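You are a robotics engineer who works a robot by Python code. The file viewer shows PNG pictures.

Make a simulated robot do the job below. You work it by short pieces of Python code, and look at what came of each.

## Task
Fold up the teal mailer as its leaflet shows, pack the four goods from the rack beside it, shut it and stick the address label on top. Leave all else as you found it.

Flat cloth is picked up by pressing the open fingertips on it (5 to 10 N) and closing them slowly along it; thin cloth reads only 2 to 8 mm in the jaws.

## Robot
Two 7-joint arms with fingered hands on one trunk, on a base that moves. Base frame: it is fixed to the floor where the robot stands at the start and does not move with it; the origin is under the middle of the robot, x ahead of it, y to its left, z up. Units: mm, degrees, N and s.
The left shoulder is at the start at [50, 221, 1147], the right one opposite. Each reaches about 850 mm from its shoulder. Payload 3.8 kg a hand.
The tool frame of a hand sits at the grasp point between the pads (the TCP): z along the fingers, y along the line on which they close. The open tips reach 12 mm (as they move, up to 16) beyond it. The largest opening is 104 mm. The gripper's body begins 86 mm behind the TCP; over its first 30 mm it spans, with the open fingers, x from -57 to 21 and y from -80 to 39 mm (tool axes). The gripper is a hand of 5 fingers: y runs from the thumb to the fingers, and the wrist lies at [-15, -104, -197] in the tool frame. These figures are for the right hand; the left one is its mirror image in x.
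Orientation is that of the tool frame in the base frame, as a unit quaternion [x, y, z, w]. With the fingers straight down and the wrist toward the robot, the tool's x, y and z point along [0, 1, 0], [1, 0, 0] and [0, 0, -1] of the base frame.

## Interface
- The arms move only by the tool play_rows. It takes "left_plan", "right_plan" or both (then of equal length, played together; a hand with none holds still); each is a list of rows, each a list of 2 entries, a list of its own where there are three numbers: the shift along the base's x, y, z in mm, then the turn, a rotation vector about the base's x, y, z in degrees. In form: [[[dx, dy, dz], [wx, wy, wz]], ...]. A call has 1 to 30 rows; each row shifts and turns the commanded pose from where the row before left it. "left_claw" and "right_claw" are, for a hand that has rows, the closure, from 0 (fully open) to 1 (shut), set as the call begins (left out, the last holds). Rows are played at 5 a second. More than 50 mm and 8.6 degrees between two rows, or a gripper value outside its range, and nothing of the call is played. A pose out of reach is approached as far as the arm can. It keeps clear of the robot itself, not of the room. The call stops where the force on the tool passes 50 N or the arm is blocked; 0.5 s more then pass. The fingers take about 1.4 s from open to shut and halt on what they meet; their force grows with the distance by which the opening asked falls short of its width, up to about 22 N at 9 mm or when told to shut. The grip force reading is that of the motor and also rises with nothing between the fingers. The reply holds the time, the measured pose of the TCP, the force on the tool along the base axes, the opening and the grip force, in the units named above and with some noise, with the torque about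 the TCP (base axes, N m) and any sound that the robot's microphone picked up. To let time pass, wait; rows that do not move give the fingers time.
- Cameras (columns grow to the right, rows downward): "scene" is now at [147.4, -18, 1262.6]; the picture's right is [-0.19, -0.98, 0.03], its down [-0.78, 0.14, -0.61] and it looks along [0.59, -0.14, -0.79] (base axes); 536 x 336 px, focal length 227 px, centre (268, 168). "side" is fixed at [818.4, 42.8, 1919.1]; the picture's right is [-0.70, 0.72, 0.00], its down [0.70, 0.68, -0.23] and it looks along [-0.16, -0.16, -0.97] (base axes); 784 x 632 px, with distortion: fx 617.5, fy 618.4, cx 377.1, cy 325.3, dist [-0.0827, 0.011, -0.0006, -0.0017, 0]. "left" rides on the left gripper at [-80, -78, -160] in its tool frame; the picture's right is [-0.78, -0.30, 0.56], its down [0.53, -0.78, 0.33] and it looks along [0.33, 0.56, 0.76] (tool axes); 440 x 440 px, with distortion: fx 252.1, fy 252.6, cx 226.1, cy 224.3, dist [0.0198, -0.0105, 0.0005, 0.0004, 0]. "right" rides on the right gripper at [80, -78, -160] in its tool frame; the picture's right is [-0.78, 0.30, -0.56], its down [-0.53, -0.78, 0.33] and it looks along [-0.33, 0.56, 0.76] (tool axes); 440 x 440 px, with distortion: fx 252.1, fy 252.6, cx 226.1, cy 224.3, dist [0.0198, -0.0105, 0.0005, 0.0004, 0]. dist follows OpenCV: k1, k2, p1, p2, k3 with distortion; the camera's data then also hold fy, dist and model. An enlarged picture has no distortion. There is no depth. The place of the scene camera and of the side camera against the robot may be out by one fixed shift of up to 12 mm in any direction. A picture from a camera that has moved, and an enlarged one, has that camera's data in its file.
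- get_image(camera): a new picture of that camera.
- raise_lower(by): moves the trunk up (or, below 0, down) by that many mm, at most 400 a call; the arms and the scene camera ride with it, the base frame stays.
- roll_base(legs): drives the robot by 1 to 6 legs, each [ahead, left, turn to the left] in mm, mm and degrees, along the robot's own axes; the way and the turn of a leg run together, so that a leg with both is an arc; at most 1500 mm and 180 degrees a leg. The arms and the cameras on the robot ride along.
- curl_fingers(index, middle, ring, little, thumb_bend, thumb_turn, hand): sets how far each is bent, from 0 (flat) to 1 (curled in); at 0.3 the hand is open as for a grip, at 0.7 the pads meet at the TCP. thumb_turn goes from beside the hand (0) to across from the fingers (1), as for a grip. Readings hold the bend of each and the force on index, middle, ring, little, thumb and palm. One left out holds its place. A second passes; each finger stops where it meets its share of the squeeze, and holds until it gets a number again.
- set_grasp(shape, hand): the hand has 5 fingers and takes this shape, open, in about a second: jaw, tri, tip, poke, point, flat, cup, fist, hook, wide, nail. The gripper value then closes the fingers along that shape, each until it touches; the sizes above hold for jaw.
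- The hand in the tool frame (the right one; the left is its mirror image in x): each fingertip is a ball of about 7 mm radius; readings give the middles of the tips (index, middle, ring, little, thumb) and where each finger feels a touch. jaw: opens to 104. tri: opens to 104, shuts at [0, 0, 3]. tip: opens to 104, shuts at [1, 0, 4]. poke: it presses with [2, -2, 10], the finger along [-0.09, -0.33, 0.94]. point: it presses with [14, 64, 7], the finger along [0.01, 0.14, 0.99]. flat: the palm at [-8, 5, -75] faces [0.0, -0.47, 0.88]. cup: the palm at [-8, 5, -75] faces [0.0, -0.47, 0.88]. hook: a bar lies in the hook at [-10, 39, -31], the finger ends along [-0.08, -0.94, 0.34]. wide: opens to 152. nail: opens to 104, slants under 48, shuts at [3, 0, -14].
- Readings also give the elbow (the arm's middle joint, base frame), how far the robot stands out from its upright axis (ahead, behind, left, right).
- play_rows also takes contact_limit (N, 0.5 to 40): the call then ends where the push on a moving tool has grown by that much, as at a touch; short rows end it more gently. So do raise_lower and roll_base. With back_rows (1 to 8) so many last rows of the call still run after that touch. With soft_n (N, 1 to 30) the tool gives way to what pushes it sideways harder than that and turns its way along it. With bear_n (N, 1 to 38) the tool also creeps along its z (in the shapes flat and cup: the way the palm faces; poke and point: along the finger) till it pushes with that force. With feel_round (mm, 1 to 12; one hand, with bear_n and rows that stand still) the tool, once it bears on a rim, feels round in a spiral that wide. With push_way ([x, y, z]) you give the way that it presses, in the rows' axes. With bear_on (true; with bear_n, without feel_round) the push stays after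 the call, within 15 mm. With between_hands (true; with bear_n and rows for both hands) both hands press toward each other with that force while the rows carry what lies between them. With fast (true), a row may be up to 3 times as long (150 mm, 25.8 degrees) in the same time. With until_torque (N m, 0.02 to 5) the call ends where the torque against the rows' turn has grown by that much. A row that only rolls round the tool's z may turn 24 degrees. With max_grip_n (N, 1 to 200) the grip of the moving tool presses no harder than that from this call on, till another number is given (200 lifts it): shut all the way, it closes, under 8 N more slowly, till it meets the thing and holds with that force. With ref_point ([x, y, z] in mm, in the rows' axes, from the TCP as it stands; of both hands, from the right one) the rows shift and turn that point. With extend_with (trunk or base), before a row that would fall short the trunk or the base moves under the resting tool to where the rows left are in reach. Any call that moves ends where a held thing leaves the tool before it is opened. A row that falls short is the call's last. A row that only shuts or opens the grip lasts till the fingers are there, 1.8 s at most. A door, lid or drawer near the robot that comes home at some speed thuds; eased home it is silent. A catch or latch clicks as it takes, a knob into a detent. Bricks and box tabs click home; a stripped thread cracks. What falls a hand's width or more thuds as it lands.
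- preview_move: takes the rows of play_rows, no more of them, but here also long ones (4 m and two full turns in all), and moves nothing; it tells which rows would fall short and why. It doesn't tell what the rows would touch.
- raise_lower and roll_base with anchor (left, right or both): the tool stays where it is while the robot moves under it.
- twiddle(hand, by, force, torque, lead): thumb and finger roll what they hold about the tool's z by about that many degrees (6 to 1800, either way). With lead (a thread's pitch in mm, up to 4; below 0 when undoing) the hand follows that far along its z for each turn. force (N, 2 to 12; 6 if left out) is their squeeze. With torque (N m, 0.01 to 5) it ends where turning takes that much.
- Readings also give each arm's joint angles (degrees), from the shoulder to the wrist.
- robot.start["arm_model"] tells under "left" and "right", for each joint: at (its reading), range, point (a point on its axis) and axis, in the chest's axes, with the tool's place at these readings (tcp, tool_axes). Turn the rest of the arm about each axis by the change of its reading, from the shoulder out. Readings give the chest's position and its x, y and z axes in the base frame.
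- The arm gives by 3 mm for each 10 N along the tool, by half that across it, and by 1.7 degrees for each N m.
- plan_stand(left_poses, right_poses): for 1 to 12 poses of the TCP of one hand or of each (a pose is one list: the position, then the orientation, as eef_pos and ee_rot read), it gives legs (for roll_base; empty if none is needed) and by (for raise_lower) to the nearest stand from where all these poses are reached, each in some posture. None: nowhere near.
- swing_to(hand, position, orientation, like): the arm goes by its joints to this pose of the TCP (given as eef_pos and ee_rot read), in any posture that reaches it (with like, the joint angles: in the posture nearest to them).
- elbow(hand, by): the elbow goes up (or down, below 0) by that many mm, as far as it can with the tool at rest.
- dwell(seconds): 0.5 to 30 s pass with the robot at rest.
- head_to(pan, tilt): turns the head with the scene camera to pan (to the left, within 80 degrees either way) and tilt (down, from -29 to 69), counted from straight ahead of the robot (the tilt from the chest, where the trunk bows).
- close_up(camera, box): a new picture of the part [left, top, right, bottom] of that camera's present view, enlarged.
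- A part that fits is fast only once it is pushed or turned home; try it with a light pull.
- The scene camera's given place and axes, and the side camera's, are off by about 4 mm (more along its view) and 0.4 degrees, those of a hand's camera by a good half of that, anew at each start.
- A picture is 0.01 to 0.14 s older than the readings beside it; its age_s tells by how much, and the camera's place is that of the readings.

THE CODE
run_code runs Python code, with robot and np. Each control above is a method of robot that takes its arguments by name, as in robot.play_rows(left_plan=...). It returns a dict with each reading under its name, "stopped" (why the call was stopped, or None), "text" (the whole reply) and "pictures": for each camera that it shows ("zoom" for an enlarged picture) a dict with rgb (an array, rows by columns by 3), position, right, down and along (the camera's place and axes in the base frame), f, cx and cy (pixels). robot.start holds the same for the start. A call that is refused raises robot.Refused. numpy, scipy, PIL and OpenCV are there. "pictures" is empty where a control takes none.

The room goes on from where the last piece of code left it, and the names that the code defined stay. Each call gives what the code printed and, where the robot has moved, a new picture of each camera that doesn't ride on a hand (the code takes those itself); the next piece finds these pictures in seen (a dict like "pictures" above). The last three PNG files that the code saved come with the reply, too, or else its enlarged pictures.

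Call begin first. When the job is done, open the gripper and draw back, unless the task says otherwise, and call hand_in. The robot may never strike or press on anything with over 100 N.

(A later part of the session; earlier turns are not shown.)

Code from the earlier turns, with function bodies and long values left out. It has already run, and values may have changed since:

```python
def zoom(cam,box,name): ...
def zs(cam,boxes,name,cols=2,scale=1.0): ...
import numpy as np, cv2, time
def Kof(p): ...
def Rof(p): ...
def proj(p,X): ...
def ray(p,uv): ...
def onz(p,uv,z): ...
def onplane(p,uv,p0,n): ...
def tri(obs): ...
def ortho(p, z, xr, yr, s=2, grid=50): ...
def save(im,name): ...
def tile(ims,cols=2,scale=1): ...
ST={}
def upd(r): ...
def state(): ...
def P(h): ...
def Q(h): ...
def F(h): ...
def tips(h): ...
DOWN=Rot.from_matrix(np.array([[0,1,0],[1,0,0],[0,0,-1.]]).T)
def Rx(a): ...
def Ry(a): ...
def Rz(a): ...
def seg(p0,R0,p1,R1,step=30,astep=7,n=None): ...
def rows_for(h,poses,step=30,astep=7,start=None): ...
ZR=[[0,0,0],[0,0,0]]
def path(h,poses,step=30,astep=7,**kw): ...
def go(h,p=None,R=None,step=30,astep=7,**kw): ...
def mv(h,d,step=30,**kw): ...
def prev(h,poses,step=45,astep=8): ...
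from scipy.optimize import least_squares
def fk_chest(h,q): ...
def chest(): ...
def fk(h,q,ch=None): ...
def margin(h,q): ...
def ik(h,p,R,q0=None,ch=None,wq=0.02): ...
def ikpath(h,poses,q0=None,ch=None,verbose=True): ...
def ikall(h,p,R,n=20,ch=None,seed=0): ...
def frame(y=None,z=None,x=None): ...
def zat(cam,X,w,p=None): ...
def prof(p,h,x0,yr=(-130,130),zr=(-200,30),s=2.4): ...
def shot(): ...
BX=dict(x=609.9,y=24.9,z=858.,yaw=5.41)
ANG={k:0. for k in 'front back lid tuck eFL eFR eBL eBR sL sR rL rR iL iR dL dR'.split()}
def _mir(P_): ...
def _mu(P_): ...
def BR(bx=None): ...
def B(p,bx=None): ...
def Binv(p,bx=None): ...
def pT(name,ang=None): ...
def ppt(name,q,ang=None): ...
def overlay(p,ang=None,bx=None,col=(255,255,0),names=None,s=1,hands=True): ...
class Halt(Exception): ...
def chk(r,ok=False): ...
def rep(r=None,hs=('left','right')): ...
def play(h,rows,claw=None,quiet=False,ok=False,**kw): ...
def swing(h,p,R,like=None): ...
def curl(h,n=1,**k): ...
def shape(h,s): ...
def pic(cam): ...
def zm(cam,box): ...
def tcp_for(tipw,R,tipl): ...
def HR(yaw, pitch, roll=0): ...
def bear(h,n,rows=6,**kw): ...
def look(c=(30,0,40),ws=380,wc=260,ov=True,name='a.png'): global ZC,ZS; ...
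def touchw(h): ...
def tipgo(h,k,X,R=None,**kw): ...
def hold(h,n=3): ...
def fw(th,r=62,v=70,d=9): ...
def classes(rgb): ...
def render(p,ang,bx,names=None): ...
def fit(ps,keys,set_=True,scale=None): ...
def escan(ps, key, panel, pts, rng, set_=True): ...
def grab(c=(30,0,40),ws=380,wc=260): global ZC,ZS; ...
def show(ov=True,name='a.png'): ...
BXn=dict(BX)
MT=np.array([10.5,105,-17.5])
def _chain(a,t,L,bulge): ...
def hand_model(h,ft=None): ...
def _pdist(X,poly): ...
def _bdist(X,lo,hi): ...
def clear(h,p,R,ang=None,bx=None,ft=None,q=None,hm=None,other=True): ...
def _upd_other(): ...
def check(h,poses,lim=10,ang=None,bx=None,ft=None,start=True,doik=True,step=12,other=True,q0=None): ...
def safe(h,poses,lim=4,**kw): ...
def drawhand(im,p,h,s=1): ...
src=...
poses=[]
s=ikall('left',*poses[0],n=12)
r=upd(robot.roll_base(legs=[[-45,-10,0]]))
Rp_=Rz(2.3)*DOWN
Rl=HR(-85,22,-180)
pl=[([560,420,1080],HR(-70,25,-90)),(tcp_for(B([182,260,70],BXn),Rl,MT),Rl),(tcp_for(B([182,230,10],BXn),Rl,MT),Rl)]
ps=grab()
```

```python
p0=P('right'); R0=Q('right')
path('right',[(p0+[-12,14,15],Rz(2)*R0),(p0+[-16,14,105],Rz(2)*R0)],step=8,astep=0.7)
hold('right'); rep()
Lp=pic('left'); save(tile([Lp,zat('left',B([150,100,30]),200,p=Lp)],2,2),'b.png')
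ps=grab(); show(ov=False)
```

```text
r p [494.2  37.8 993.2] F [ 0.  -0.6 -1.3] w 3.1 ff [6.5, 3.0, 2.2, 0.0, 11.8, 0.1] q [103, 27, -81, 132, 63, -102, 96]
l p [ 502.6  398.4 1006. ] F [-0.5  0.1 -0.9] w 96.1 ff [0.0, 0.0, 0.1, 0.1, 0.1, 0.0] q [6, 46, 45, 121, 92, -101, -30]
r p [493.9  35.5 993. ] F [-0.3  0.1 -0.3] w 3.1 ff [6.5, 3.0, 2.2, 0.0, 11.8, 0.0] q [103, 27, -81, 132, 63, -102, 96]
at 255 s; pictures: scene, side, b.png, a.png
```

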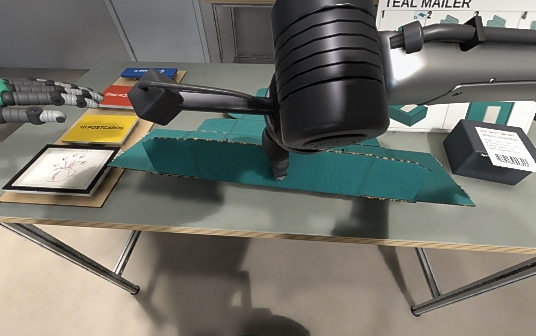

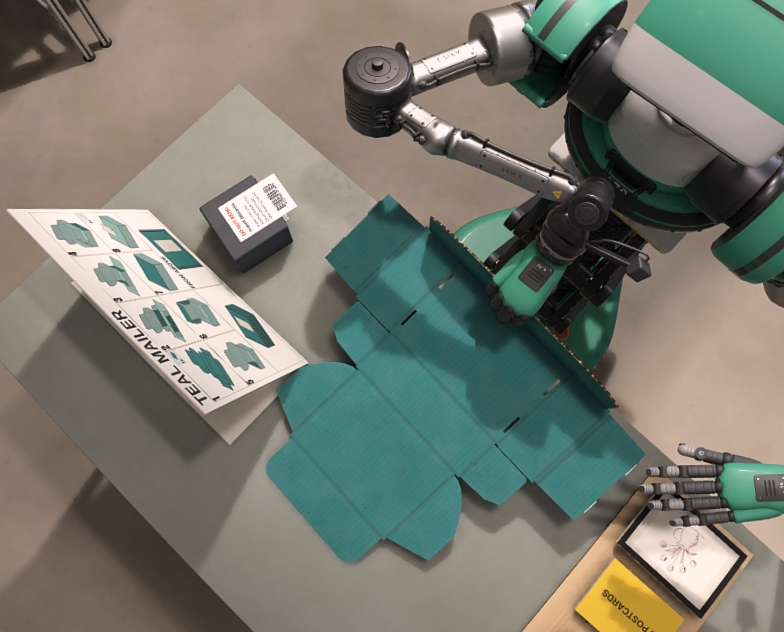

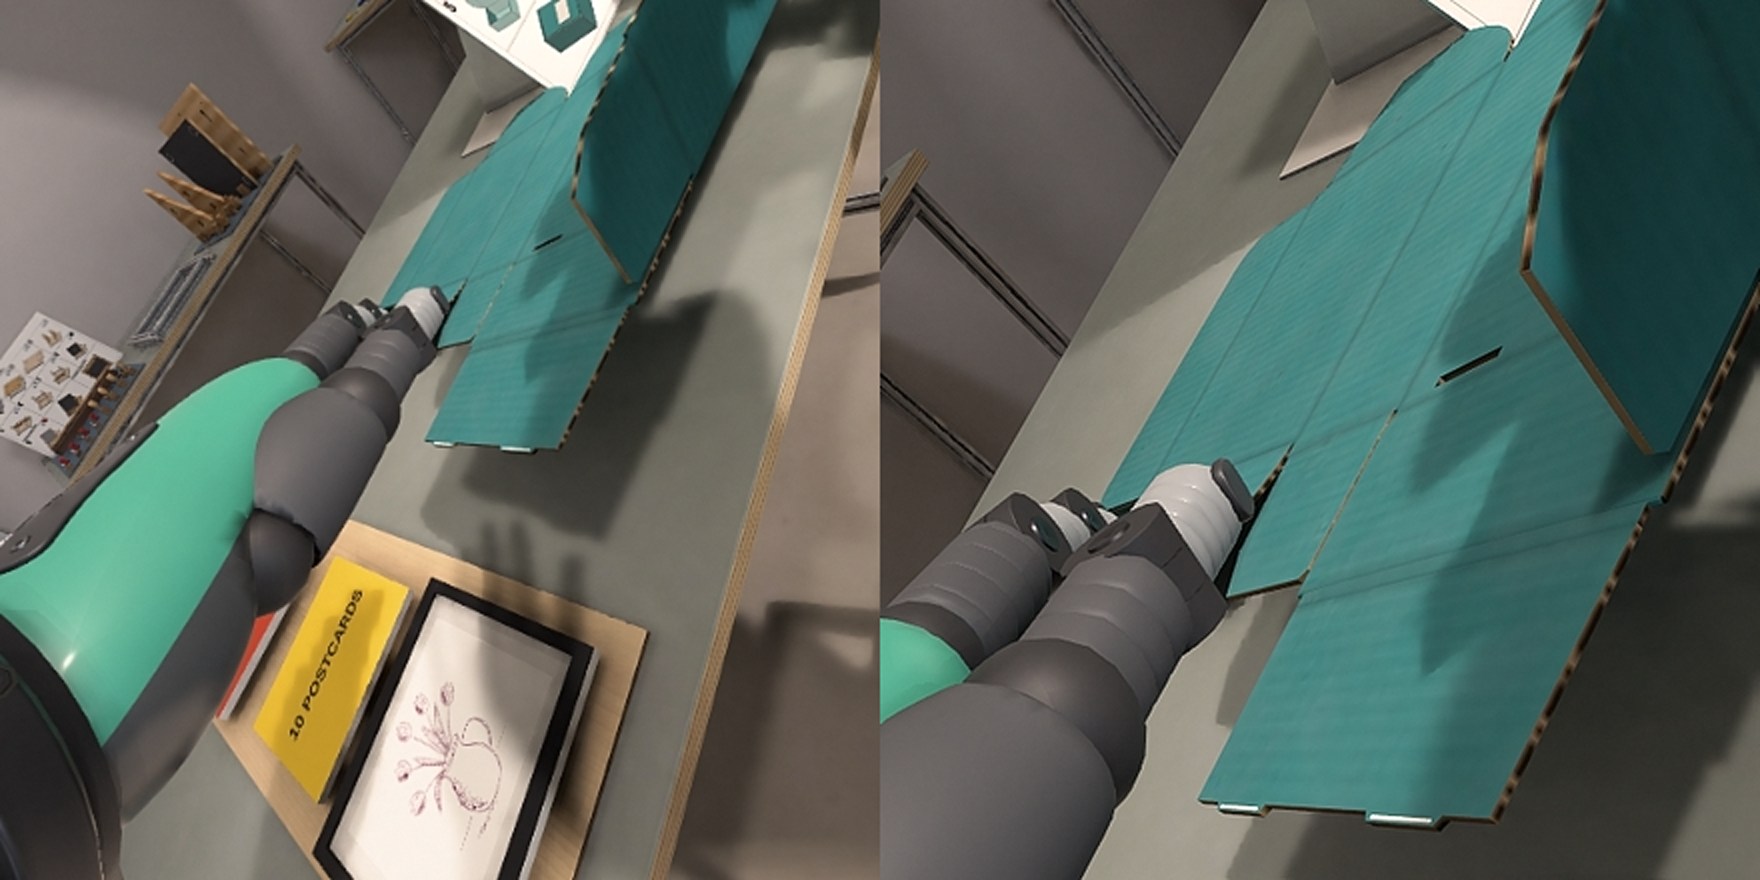

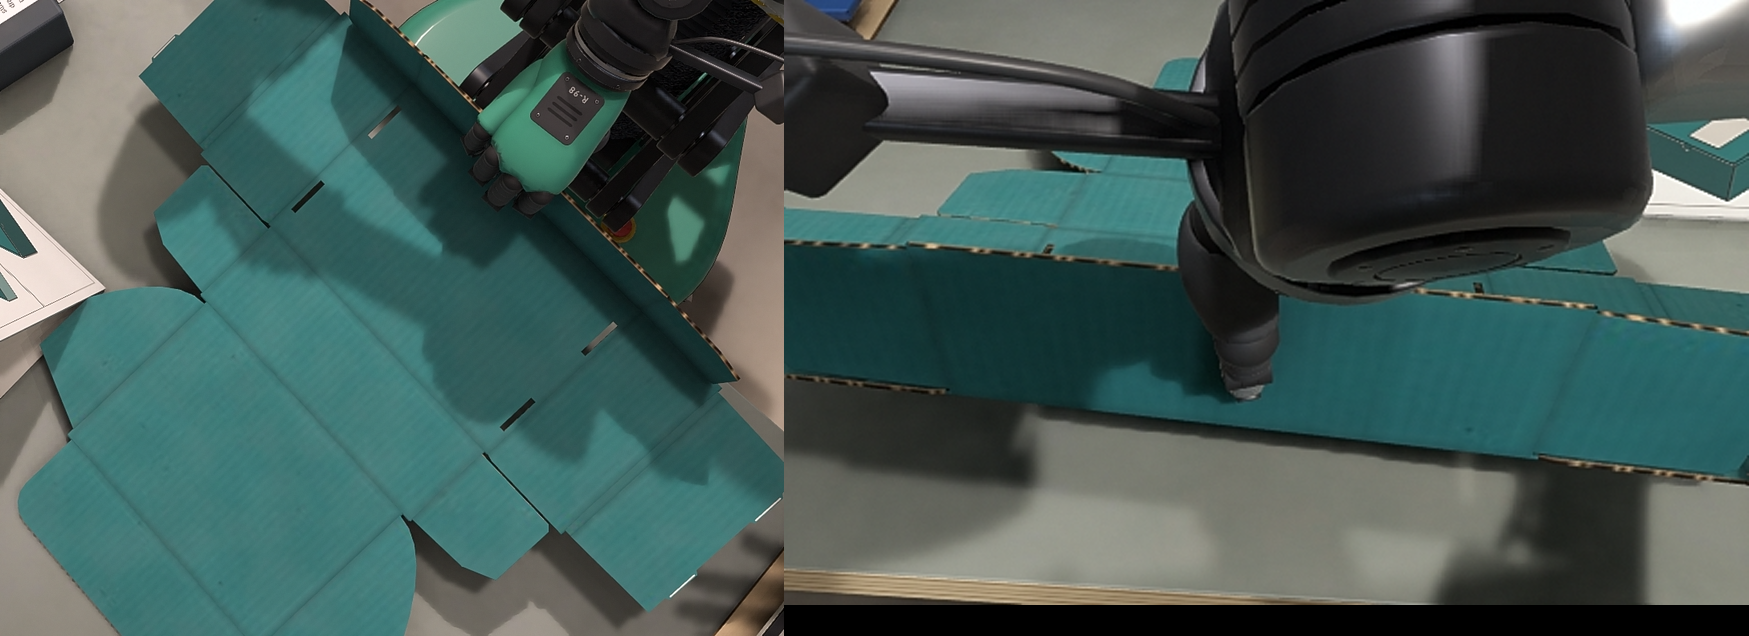

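```python
lib=r'''
BX.setdefault('pitch',0.); BX.setdefault('roll',0.)
def BR(bx=None):
    bx=bx or BX; return Rz(bx['yaw'])*Ry(bx.get('pitch',0))*Rx(bx.get('roll',0))
def fit(ps,keys,set_=True,steps=(8,4,2,1,.5)):
    data=[]
    for p in ps:
        t,b=classes(p['rgb']); w=cv2.GaussianBlur(t.astype(np.float32)-b.astype(np.float32),(0,0),1.2); data.append((p,w))
    def un(x):
        a=dict(ANG); bx=dict(BX)
        for k,v in zip(keys,x):
            if k in bx: bx[k]+=v*(0.3 if k in('yaw','pitch','roll') else 1)
            else: a[k]+=v
        return a,bx
    def c(x):
        a,bx=un(x); return -sum((render(p,a,bx)*w).sum() for p,w in data)/255e3
    x=np.zeros(len(keys)); best=c(x)
    for st in steps:
        for it in range(12):
            imp=False
            for i in range(len(keys)):
                for sg in (1,-1):
                    y=x.copy(); y[i]+=sg*st; v=c(y)
                    if v<best-1e-3: x,best,imp=y,v,True; break
            if not imp: break
    a,bx=un(x)
    if set_: ANG.update(a); BX.update(bx)
    print('fit',' '.join('%s=%.1f'%(k,bx[k] if k in bx else a[k]) for k in keys))
def pfit(obs,keys):
    # obs: (picture, panel, (u,v), pixel)
    def un(x):
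        a=dict(ANG); bx=dict(BX)
        for k,v in zip(keys,x):
            if k in bx: bx[k]+=v
            else: a[k]+=v
        return a,bx
    def f(x):
        a,bx=un(x); return np.r_[np.concatenate([proj(p,B(ppt(n,[q],a),bx))[0]-np.array(uv) for p,n,q,uv in obs]),0.01*x]
    s=least_squares(f,np.zeros(len(keys))); a,bx=un(s.x); ANG.update(a); BX.update(bx)
    print('pfit',' '.join('%s=%.1f'%(k,bx[k] if k in bx else a[k]) for k in keys),'res',np.round(s.fun[:-len(keys)],1))
'''
open('lib8.py','w').write(lib); exec(lib)
go('right',P('right')+[0,12,0],Rz(4)*Q('right'),step=3,astep=0.6); hold('right')
BX.update(x=568,y=48,z=852+84,pitch=14,yaw=1); ANG.update(front=76,back=2,lid=2,tuck=1)
ps=[zat('side',B([90,0,0]),500),pic('left'),pic('scene')]
for i in range(2): fit(ps,['x','y','z','yaw','pitch','roll','front','back','lid'])
save(tile([overlay(ps[0]),overlay(ps[1],s=1.45)],2),'a.png')
print(B(ppt('back',[(82.5,123),(164,123)])),B(ppt('tuck',[(323,110),(398,92)])))
```

```text
r p [496.9  47.6 992. ] F [ 0.4 -0.8 -0.9] w 2.7 ff [8.7, 2.1, 0.4, 0.0, 11.3, 0.0] q [103, 26, -81, 131, 62, -99, 92]
fit x=573.0 y=44.0 z=935.5 yaw=-4.4 pitch=13.2 roll=0.3 front=82.5 back=1.0 lid=1.0
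fit x=573.0 y=44.0 z=935.5 yaw=-4.4 pitch=13.2 roll=0.3 front=82.5 back=1.0 lid=1.0
[[662.7 160.5 917.2]
 [742.1 154.3 899.9]] [[896.5 129.4 868.8]
 [968.7 105.8 855.4]]
at 257 s; pictures: scene, side, a.png
```

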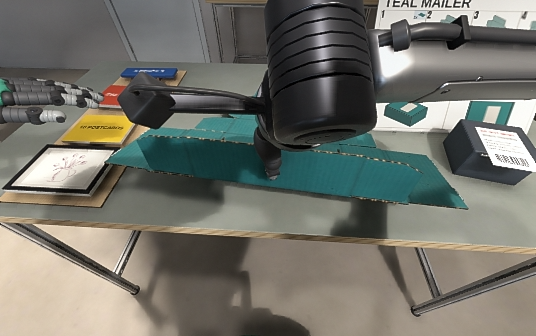

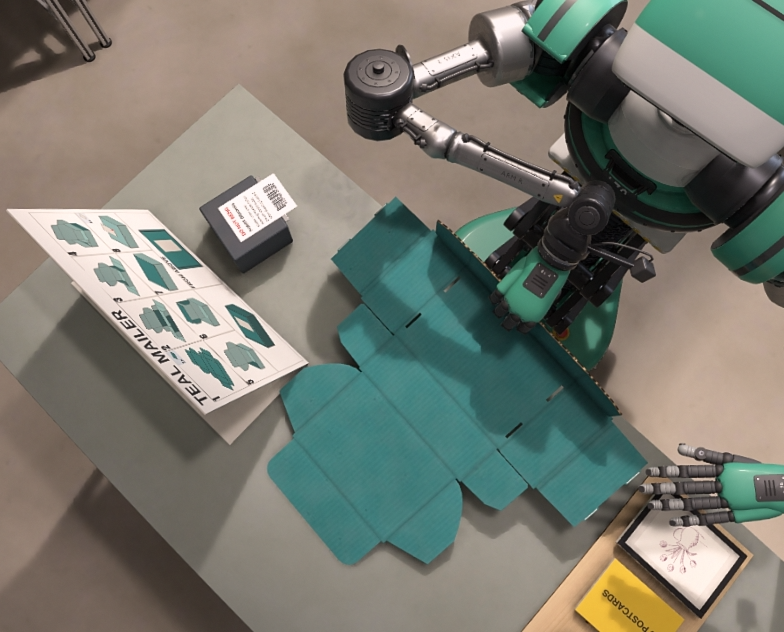

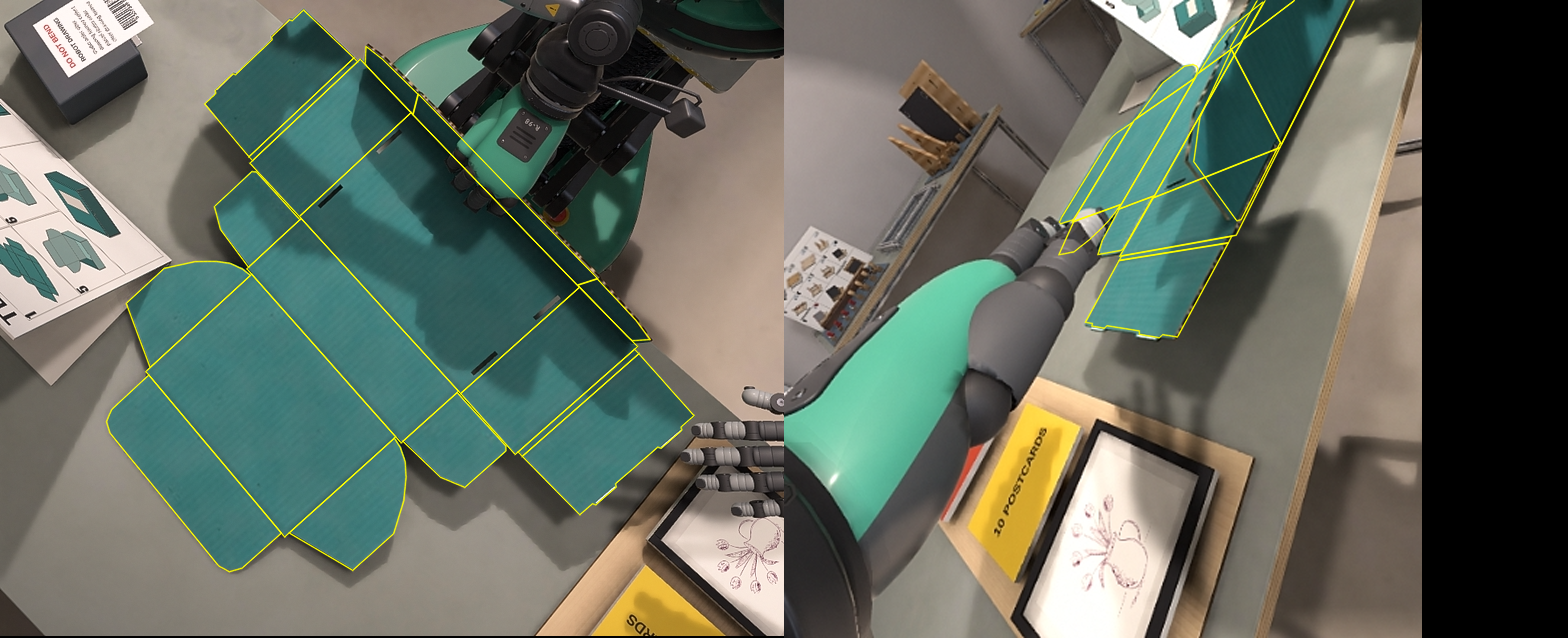

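```python
play('right',[ZR]*4,claw=1,max_grip_n=200)
go('right',P('right')+[0,0,0],Rz(7)*Q('right'),step=3,astep=0.7); hold('right'); rep()
print((Q('right')*DOWN.inv()).as_euler('zyx',degrees=True))
ps=[zat('side',B([90,0,0]),500),pic('left')]
fit(ps,['x','y','z','yaw','pitch','roll'])
save(tile([overlay(ps[0]),overlay(ps[1],s=1.45)],2),'a.png')
```

```text
r p [496.9  47.6 992. ] F [ 0.5  0.1 -0.4] w 1.9 ff [11.3, 4.6, 1.7, 0.0, 17.5, 0.1] q [103, 26, -81, 131, 62, -99, 92]
r p [495.7  48.4 991.6] F [-0.2 -0.9 -1.2] w 0.3 ff [12.3, 4.6, 0.9, 0.1, 17.5, 0.0] q [102, 29, -80, 132, 62, -95, 85]
l p [ 502.6  398.4 1006.1] F [-0.2  0.5  0.5] w 96.1 ff [0.0, 0.0, 0.0, 0.0, 0.0, 0.0] q [6, 46, 45, 121, 92, -101, -30]
r p [495.4  48.3 991.3] F [ 0.1 -0.2 -0.8] w 0.7 ff [13.0, 4.4, 0.3, 0.1, 17.8, 0.1] q [102, 29, -80, 132, 62, -95, 85]
[15.4  0.1 -0.2]
fit x=572.5 y=52.0 z=939.0 yaw=0.7 pitch=13.8 roll=-0.6
at 262 s; pictures: scene, side, a.png
```

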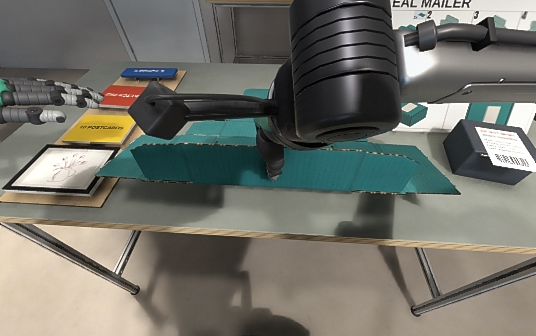

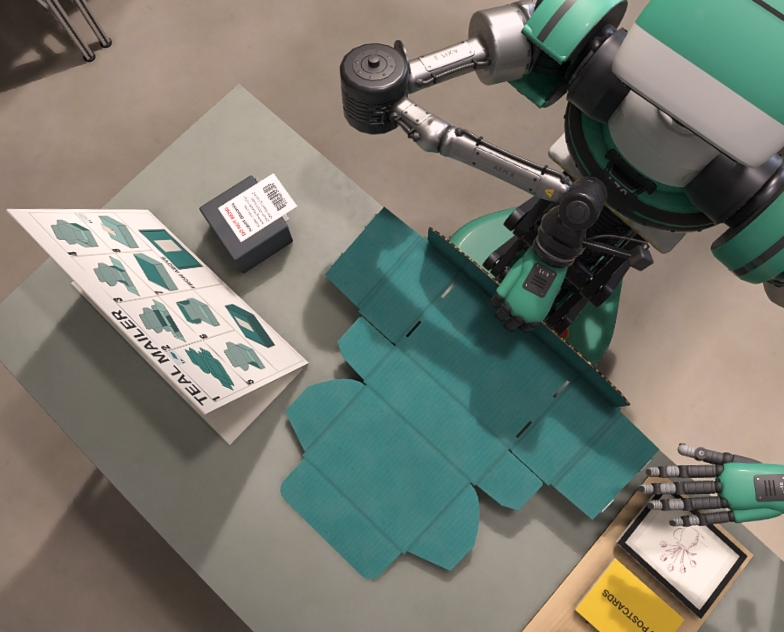

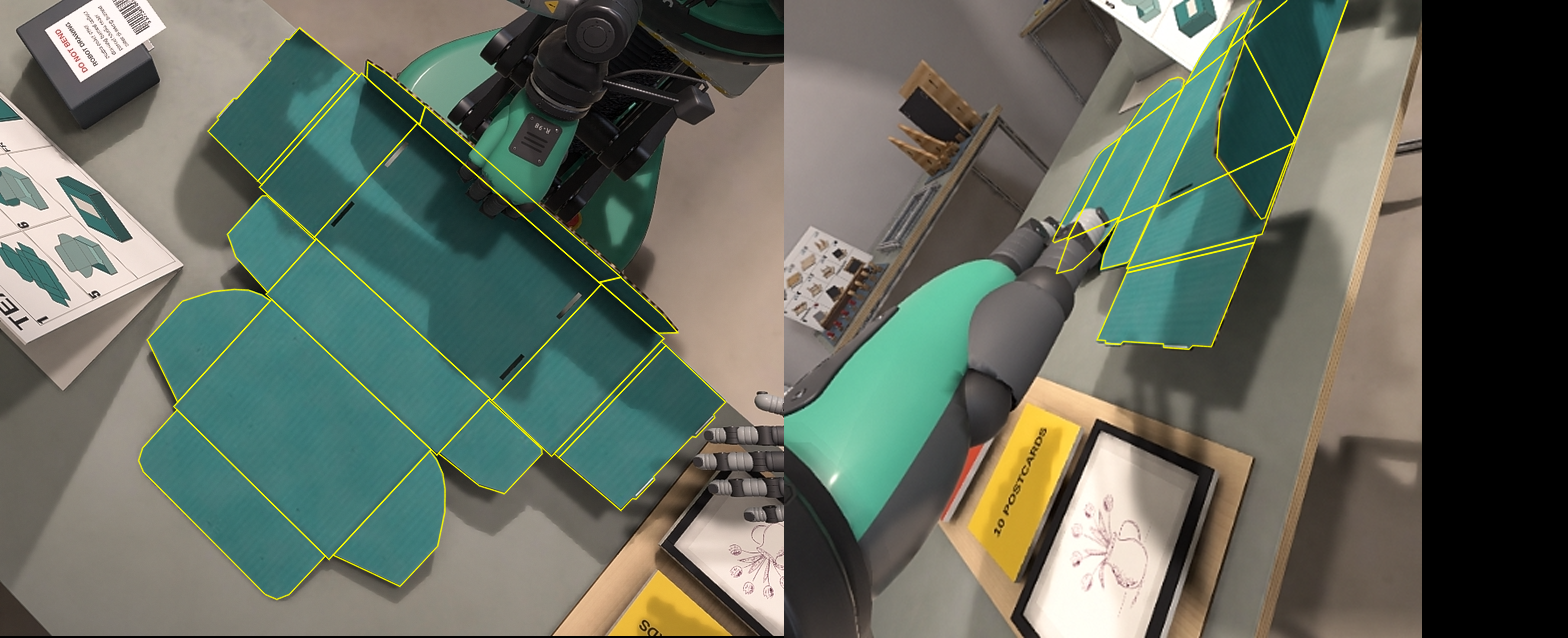

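```python
MT=np.array(ST['left_fingertips'][1]); print(tips('left'))
def TP(X,R,t=None): return (tcp_for(X,R,MT if t is None else t),R)
Rl=HR(-76,20,-180)
pl=[TP([620,320,1030],HR(-55,20,-60)),TP([680,300,1010],HR(-65,20,-120)),TP([720,285,960],HR(-70,20,-180)),TP([728,262,865],Rl),TP([750,140,861],Rl)]
check('left',pl,lim=15); prev('left',pl)
```

```text
[[ 557.5  327.4 1048.1]
 [ 581.   335.1 1045.3]
 [ 590.6  356.2 1048. ]
 [ 589.4  388.8 1056.4]
 [ 506.7  335.9 1062.6]]
0 [ 513.  337. 1022.] q [10, 46, 33, 108, 110, -96, 13] err 0 marg 15 
1 [ 600.  313. 1081.] q [31, 50, 9, 88, 122, -91, 61] err 0 marg 20 
2 [ 718.  321. 1062.] q [44, 47, -6, 72, 124, -82, 108] err 0 marg 26 
3 [730. 298. 967.] q [48, 39, -13, 54, 120, -90, 93] err 0 marg 25 eBL:ring_tip 10 iL:palm 14 table:middle_tip 7
4 [752. 176. 963.] q [46, 30, -18, 65, 115, -76, 99] err 0 marg 30 table:middle_tip 3 eBL:palm -14 dL:index0 -5 lid:index1 8 iL:forearm 6 back:ring1 11
every row is in reach
left fingertips at the last pose, as now bent (base frame): [[769.0, 154.0, 866.0], [750.0, 139.0, 860.0], [726.0, 142.0, 865.0], [699.0, 158.0, 878.0], [788.0, 199.0, 889.0]]
at 262 s; pictures: scene, side
```

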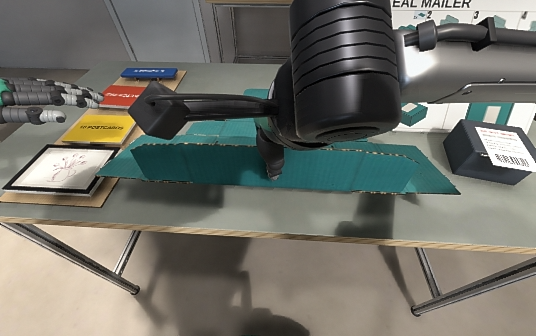

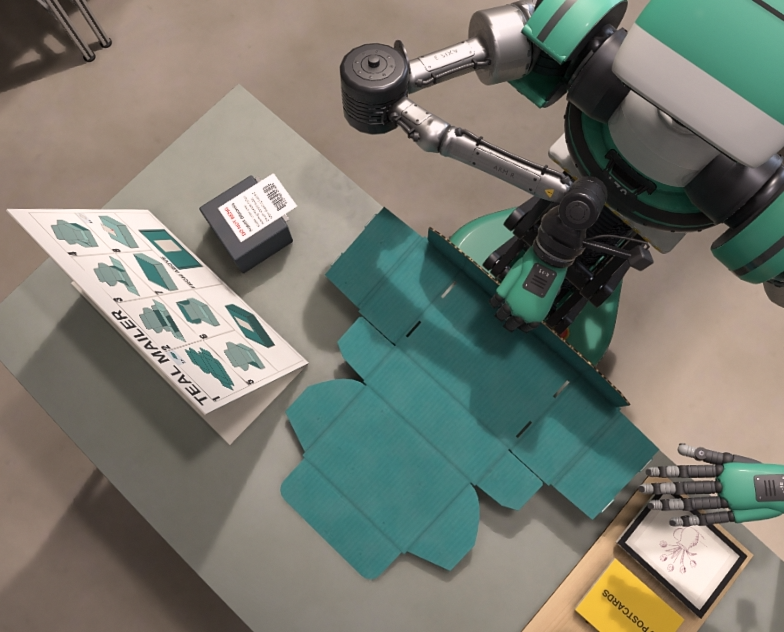

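```python
for yw,pt,X in [(-80,16,[760,150,861]),(-80,16,[750,150,861]),(-85,15,[755,150,861]),(-85,15,[740,150,861]),(-80,14,[745,150,861])]:
    R_=HR(yw,pt,-180); print(yw,pt,X); check('left',[TP(X,R_)],lim=15,start=False,q0=[46,30,-18,65,115,-76,99])
```

```text
-80 16 [760, 150, 861]
0 [763. 193. 960.] q [54, 27, -18, 48, 118, -86, 91] err 0 marg 29 lid:index2 10 eBL:palm -11 iL:forearm 2 dL:thumb_tip -5 table:middle_tip 3 goods:wrist 5
-80 16 [750, 150, 861]
0 [753. 193. 960.] q [51, 28, -17, 53, 118, -84, 92] err 0 marg 31 lid:index2 12 eBL:palm -10 iL:forearm 6 dL:thumb_tip -7 table:middle_tip 3 goods:wrist 5
-85 15 [755, 150, 861]
0 [762. 194. 959.] q [61, 24, -19, 35, 117, -94, 85] err 0 marg 21 lid:index2 10 eBL:palm -9 iL:forearm -4 dL:thumb_tip -6 table:middle_tip 3 goods:wrist 0
-85 15 [740, 150, 861]
0 [747. 194. 959.] q [55, 26, -18, 45, 118, -92, 89] err 0 marg 23 lid:index2 13 eBL:palm -7 iL:forearm 1 dL:thumb2 -8 table:middle_tip 3 goods:wrist 0
-80 14 [745, 150, 861]
0 [748. 197. 959.] q [49, 28, -16, 54, 120, -85, 91] err 0 marg 30 lid:index2 13 eBL:palm -7 iL:forearm 8 dL:thumb2 -9 table:middle_tip 3 goods:wrist -4
at 262 s; pictures: none, as the robot has not moved
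```

```python
Rl=HR(-77,18,-180)
path('left',pl[:3]+[TP([728,275,885],Rl)])
r=upd(robot.elbow(hand='left',by=50)); rep(r,('left',)); print(ST['left_elbow'])
MT=np.array(ST['left_fingertips'][1])
go('left',*TP([732,262,863],Rl),step=8,contact_limit=3); print(tips('left'))
look(c=(150,150,0),ws=300,wc=300,ov=False)
```

```text
l p [731.  313.  983.2] F [-0.4 -0.6  0.6] w 96.1 ff [0.1, 0.0, 0.0, 0.0, 0.0, 0.0] q [51, 42, -17, 52, 126, -91, 93]
l p [731.  313.  983.4] F [ 1.   0.7 -0.2] w 96.1 ff [0.1, 0.1, 0.0, 0.0, 0.1, 0.0] q [63, 53, -54, 51, 155, -83, 82]
[347.5, 456.7, 1026.5]
l p [732.6 303.2 965.8] F [ 0.2 -0.2  0.3] w 96.1 ff [0.0, 0.0, 0.1, 0.0, 0.1, 0.0] q [60, 50, -49, 49, 151, -84, 82]
[[750.1 277.8 871.6]
 [730.7 263.5 865.2]
 [707.9 265.8 869.5]
 [681.2 282.4 881.6]
 [770.3 322.6 892.8]]
at 271 s; pictures: scene, side, a.png
```

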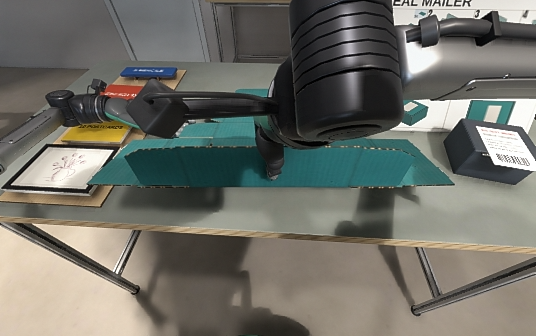

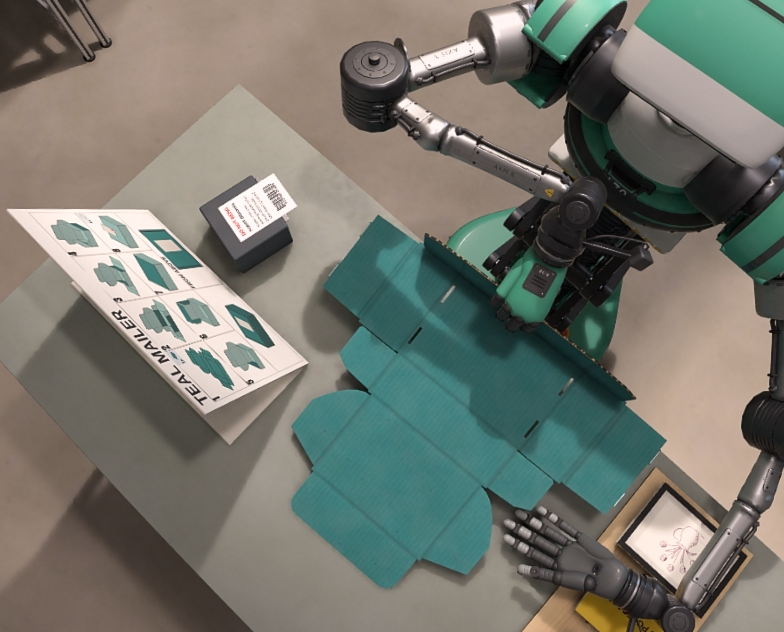

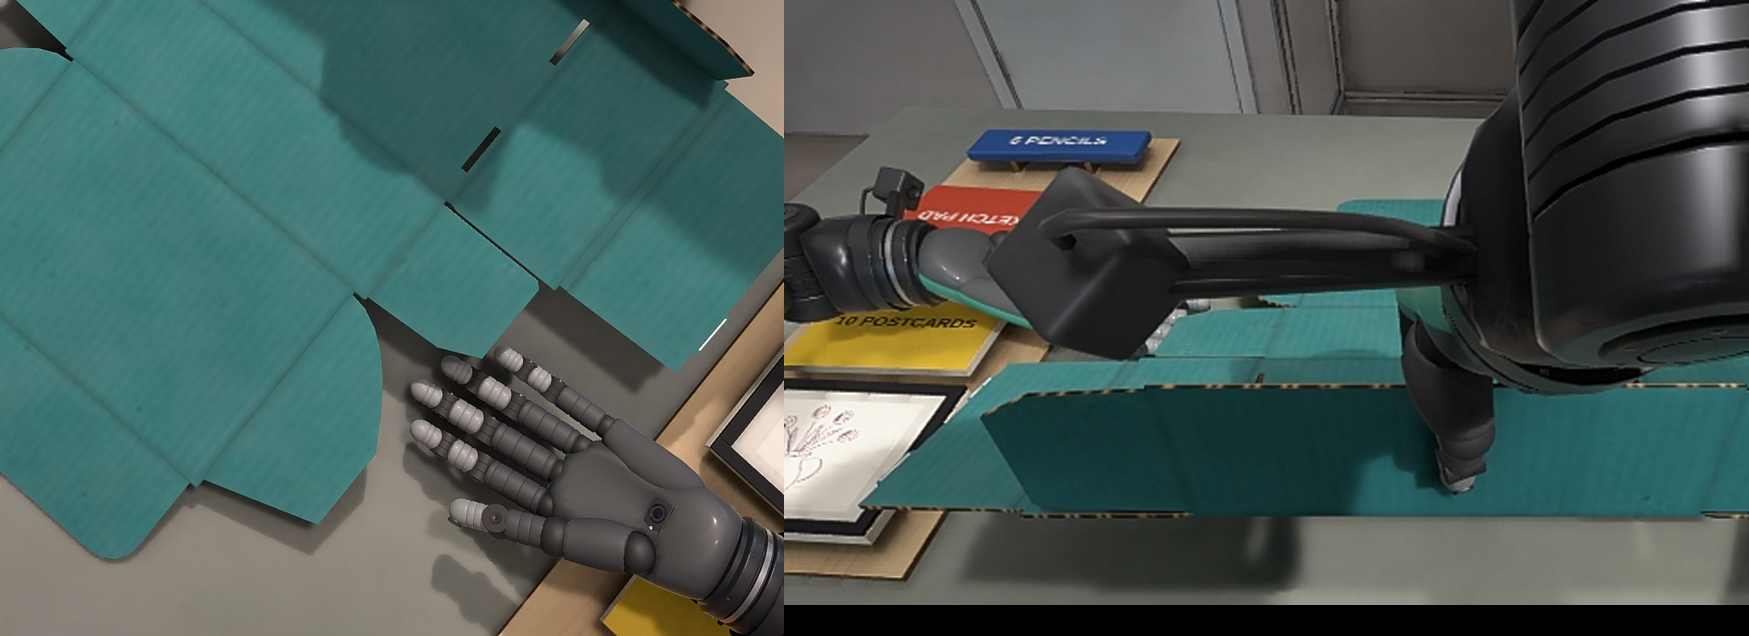

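```python
go('right',P('right')+[0,0,12],Rz(-8)*Q('right'),step=3,astep=1); hold('right')
ps=[zat('side',B([90,0,0]),500),pic('scene')]
fit(ps,['x','y','z','yaw','pitch','roll'])
save(overlay(ps[0]),'a.png')
for ro,X in [(-180,[740,162,861]),(-190,[740,162,861]),(-190,[730,162,861]),(-195,[735,162,862])]:
    R_=HR(-78,18,ro); print(ro,X); check('left',[TP(X,R_)],lim=15)
```

```text
r p [ 495.3   47.7 1003.1] F [-0.5 -0.1 -1.1] w 0.3 ff [10.7, 4.2, 3.0, 0.0, 17.8, 0.0] q [105, 26, -80, 130, 65, -100, 93]
fit x=570.5 y=50.0 z=943.5 yaw=-0.8 pitch=14.3 roll=0.0
-180 [740, 162, 861]
0 [742. 202. 962.] q [57, 45, -49, 62, 148, -70, 86] err 0 marg 15 table:middle_tip 3 eBL:palm -1 dL:thumb2 -5 iL:wrist 12 goods:wrist 14
-190 [740, 162, 861]
0 [756. 206. 959.] q [58, 46, -50, 62, 148, -68, 95] err 0 marg 15 table:middle_tip 3 eBL:palm -6 dL:thumb2 2 iL:wrist 15 goods:wrist 15
-190 [730, 162, 861]
0 [746. 206. 959.] q [56, 47, -49, 66, 149, -66, 95] err 0 marg 15 table:middle_tip 3 iL:wrist 6 eBL:palm -5 sL:palm 12 dL:thumb2 7 rL:palm 15 goods:wrist 15
-195 [735, 162, 862]
0 [758. 208. 957.] q [57, 47, -50, 64, 149, -66, 100] err 0 marg 15 table:middle_tip 4 iL:wrist 12 eBL:palm -9 dL:thumb2 8 goods:camera 14
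at 274 s; pictures: scene, side, a.png
```

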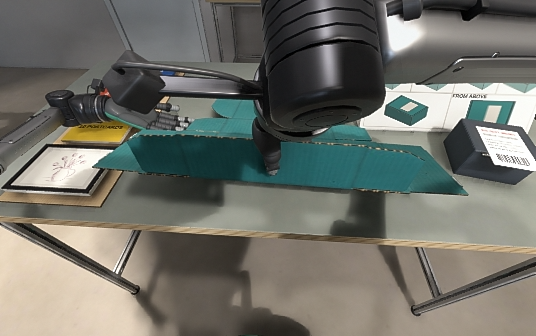

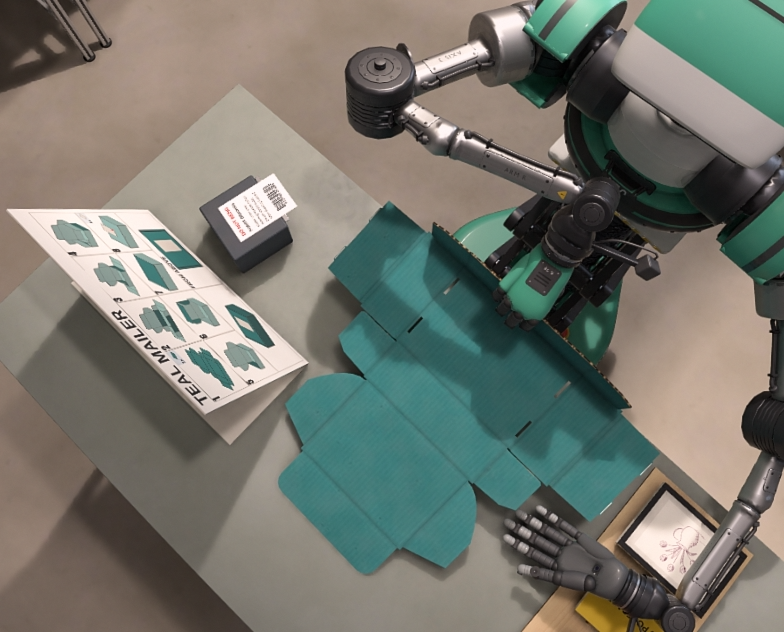

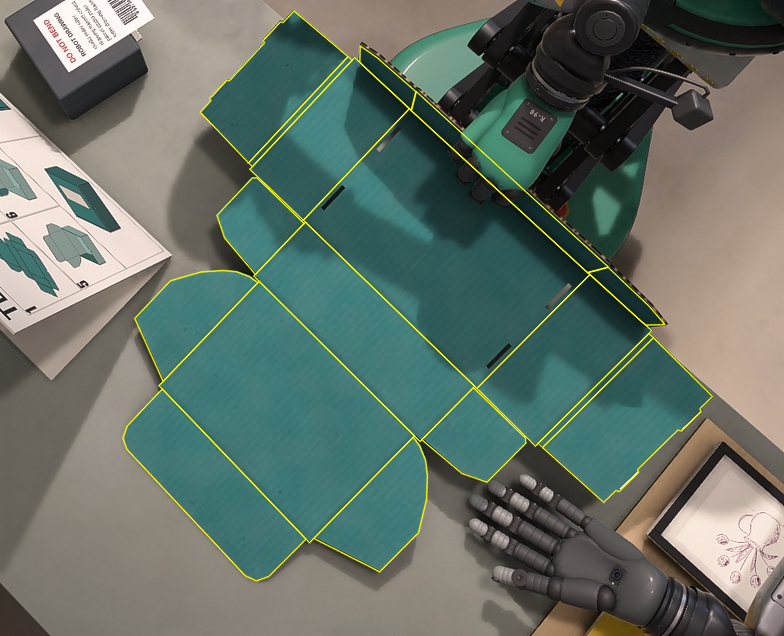

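```python
Rl=HR(-80,18,-187)
path('left',[TP([733,250,862],Rl),TP([738,190,862],Rl)],step=10,astep=3)
Rl=HR(-84,18,-187)
go('left',*TP([738,160,862],Rl),step=6,astep=2); print(tips('left'))
look(c=(100,50,0),ws=450,wc=330,ov=False,name='b.png')
go('right',[493,49,892],None,step=8); hold('right'); rep()
look(c=(100,50,0),ws=450,wc=330,ov=False)
```

```text
l p [749.9 234.3 961.1] F [-0.5 -0.2  0.8] w 96.1 ff [0.0, 0.1, 0.1, 0.1, 0.0, 0.1] q [56, 42, -40, 54, 140, -79, 93]
l p [756.4 199.4 958.4] F [-0.4 -0.8  0.4] w 96.1 ff [0.0, 0.0, 0.0, 0.0, 0.2, 0.0] q [60, 37, -41, 50, 138, -81, 94]
[[760.8 171.1 863.5]
 [739.6 158.5 859.7]
 [717.7 162.9 866.4]
 [694.2 182.  881.1]
 [787.1 214.2 881.2]]
r p [491.1  49.3 893.2] F [ 0.1 -0.1  1.7] w 0.3 ff [15.1, 3.8, 1.2, 0.1, 19.3, 0.0] q [96, 26, -94, 132, 47, -94, 98]
l p [757.  199.3 957.7] F [ 0.5 -1.1 -1.2] w 96.1 ff [0.0, 0.0, 0.0, 1.1, 0.0, 0.0] q [60, 37, -41, 51, 138, -81, 93]
r p [490.8  49.4 893.3] F [0.3 0.2 1.9] w 0.4 ff [12.9, 4.4, 1.9, 0.0, 19.0, 0.0] q [96, 26, -94, 132, 47, -94, 98]
at 282 s; pictures: scene, side, b.png, a.png
```

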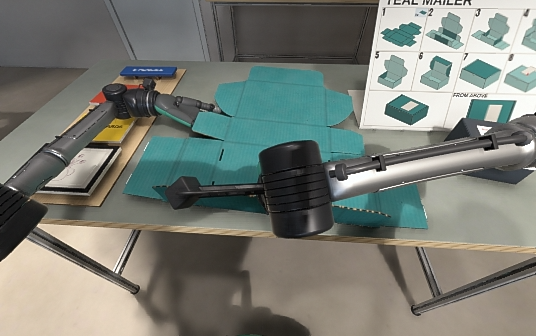

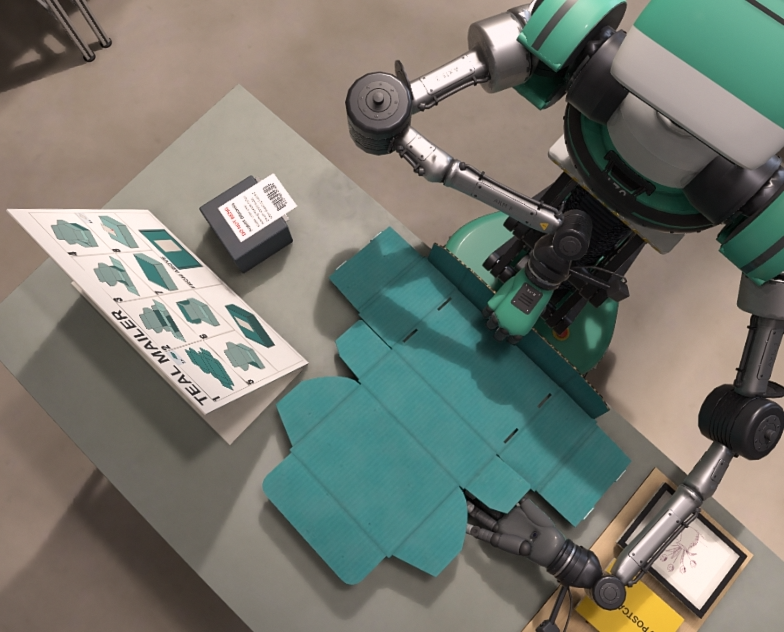

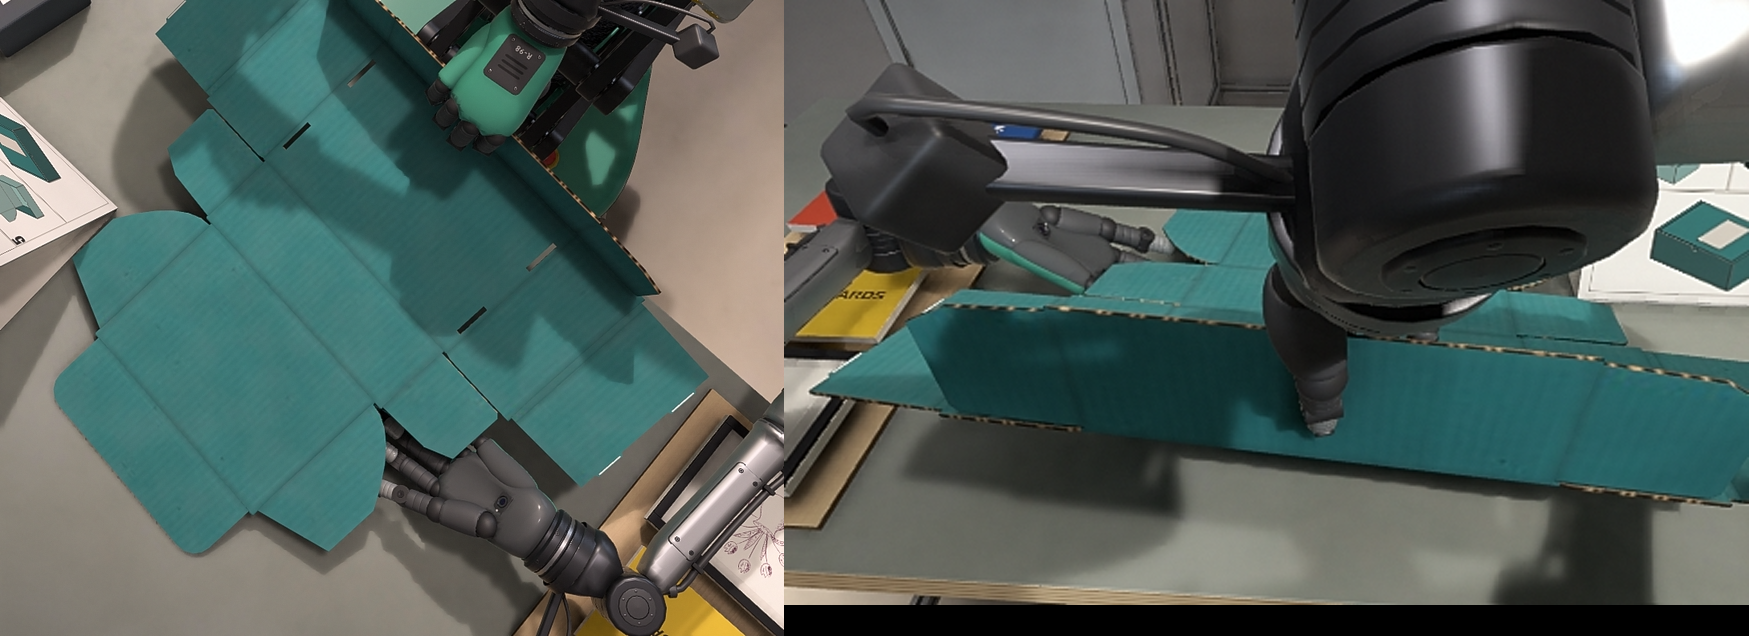

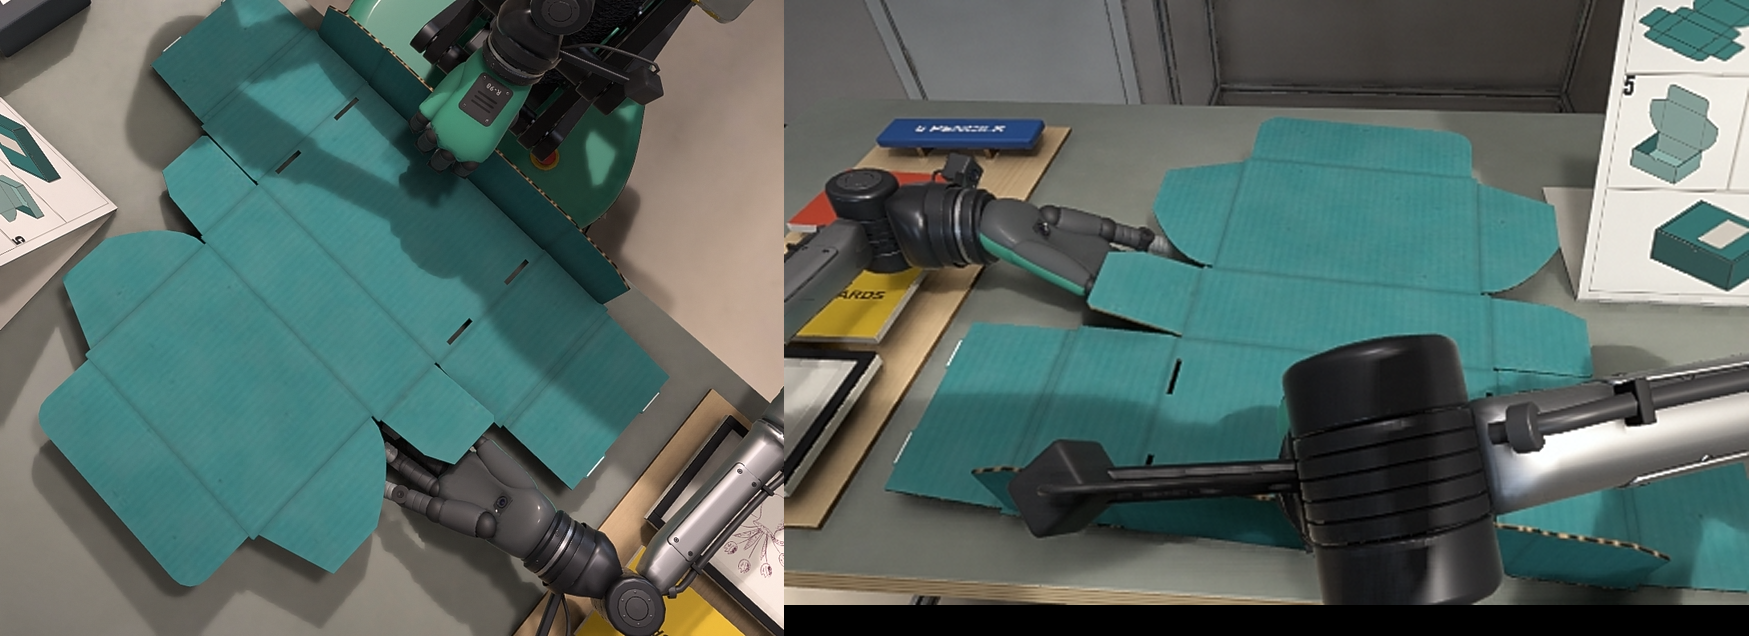

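```python
play('right',[ZR]*5,claw=0.5)
mv('right',[0,0,85],step=15)
BX.update(z=865,pitch=-7); 
ps=grab((100,50,0),450,330)
for i in range(2): fit(ps,['x','y','z','yaw','pitch','roll','back','eBL','front'])
show()
bx0=dict(BX); bx0.update(z=852,pitch=0,roll=0)
Rh2=Rz(BX['yaw'])*Ry(-20)*Rz(80)*DOWN
an=dict(ANG); an.update(back=117,lid=0,eBL=0)
ftj=np.array([[6,59,3],[-11,59,4],[-28,60,0],[-43,57,-19],[0,-60,2]])
check('right',[(B([0,0,12],bx0),Rh2)],ang=an,bx=bx0,ft=ftj,start=False,lim=20)
print(Rh2.apply(ftj))
check('right',[([520,30,1000],Rz(40)*DOWN),(B([-15,0,110],bx0),Rh2),(B([0,0,35],bx0),Rh2)],ft=ftj)
```

```text
r p [490.8  49.2 892.9] F [-0.7 -0.7 -0.6] w 51.3 ff [0.0, 0.0, 0.1, 0.0, 0.0, 0.1] q [96, 26, -94, 132, 47, -94, 98]
r p [491.6  49.7 977.6] F [-0.5  1.1 -0.1] w 51.3 ff [0.1, 0.0, 0.0, 0.0, 0.1, 0.0] q [102, 25, -83, 131, 61, -99, 94]
fit x=576.5 y=48.0 z=875.0 yaw=-2.3 pitch=-2.7 roll=5.8 back=-5.0 eBL=2.5 front=86.0
fit x=576.5 y=48.0 z=875.0 yaw=-2.3 pitch=-2.7 roll=5.8 back=-5.0 eBL=2.5 front=86.0
0 [576.  48. 864.] q [100, 40, -105, 120, 55, -39, 13] err 0 marg 24 floor:thumb_tip -1 back:little1 3 lid:palm -3 tuck:wrist -1 dR:wrist 1 table:thumb_tip 1
[[  7.5  58.9  -1.3]
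 [ 23.4  55.3   3.5]
 [ 37.8  52.7  13. ]
 [ 44.5  46.9  35.7]
 [-11.5 -58.7  -5.4]]
0 [ 520.   30. 1000.] q [99, 41, -76, 130, 70, -76, 51] err 0 marg 12 
1 [562.  49. 962.] q [95, 42, -83, 125, 67, -57, 4] err 0 marg 15 
2 [576.  48. 887.] q [88, 41, -88, 121, 57, -50, 4] err 0 marg 20 floor:index_tip -3
at 286 s; pictures: scene, side, a.png
```

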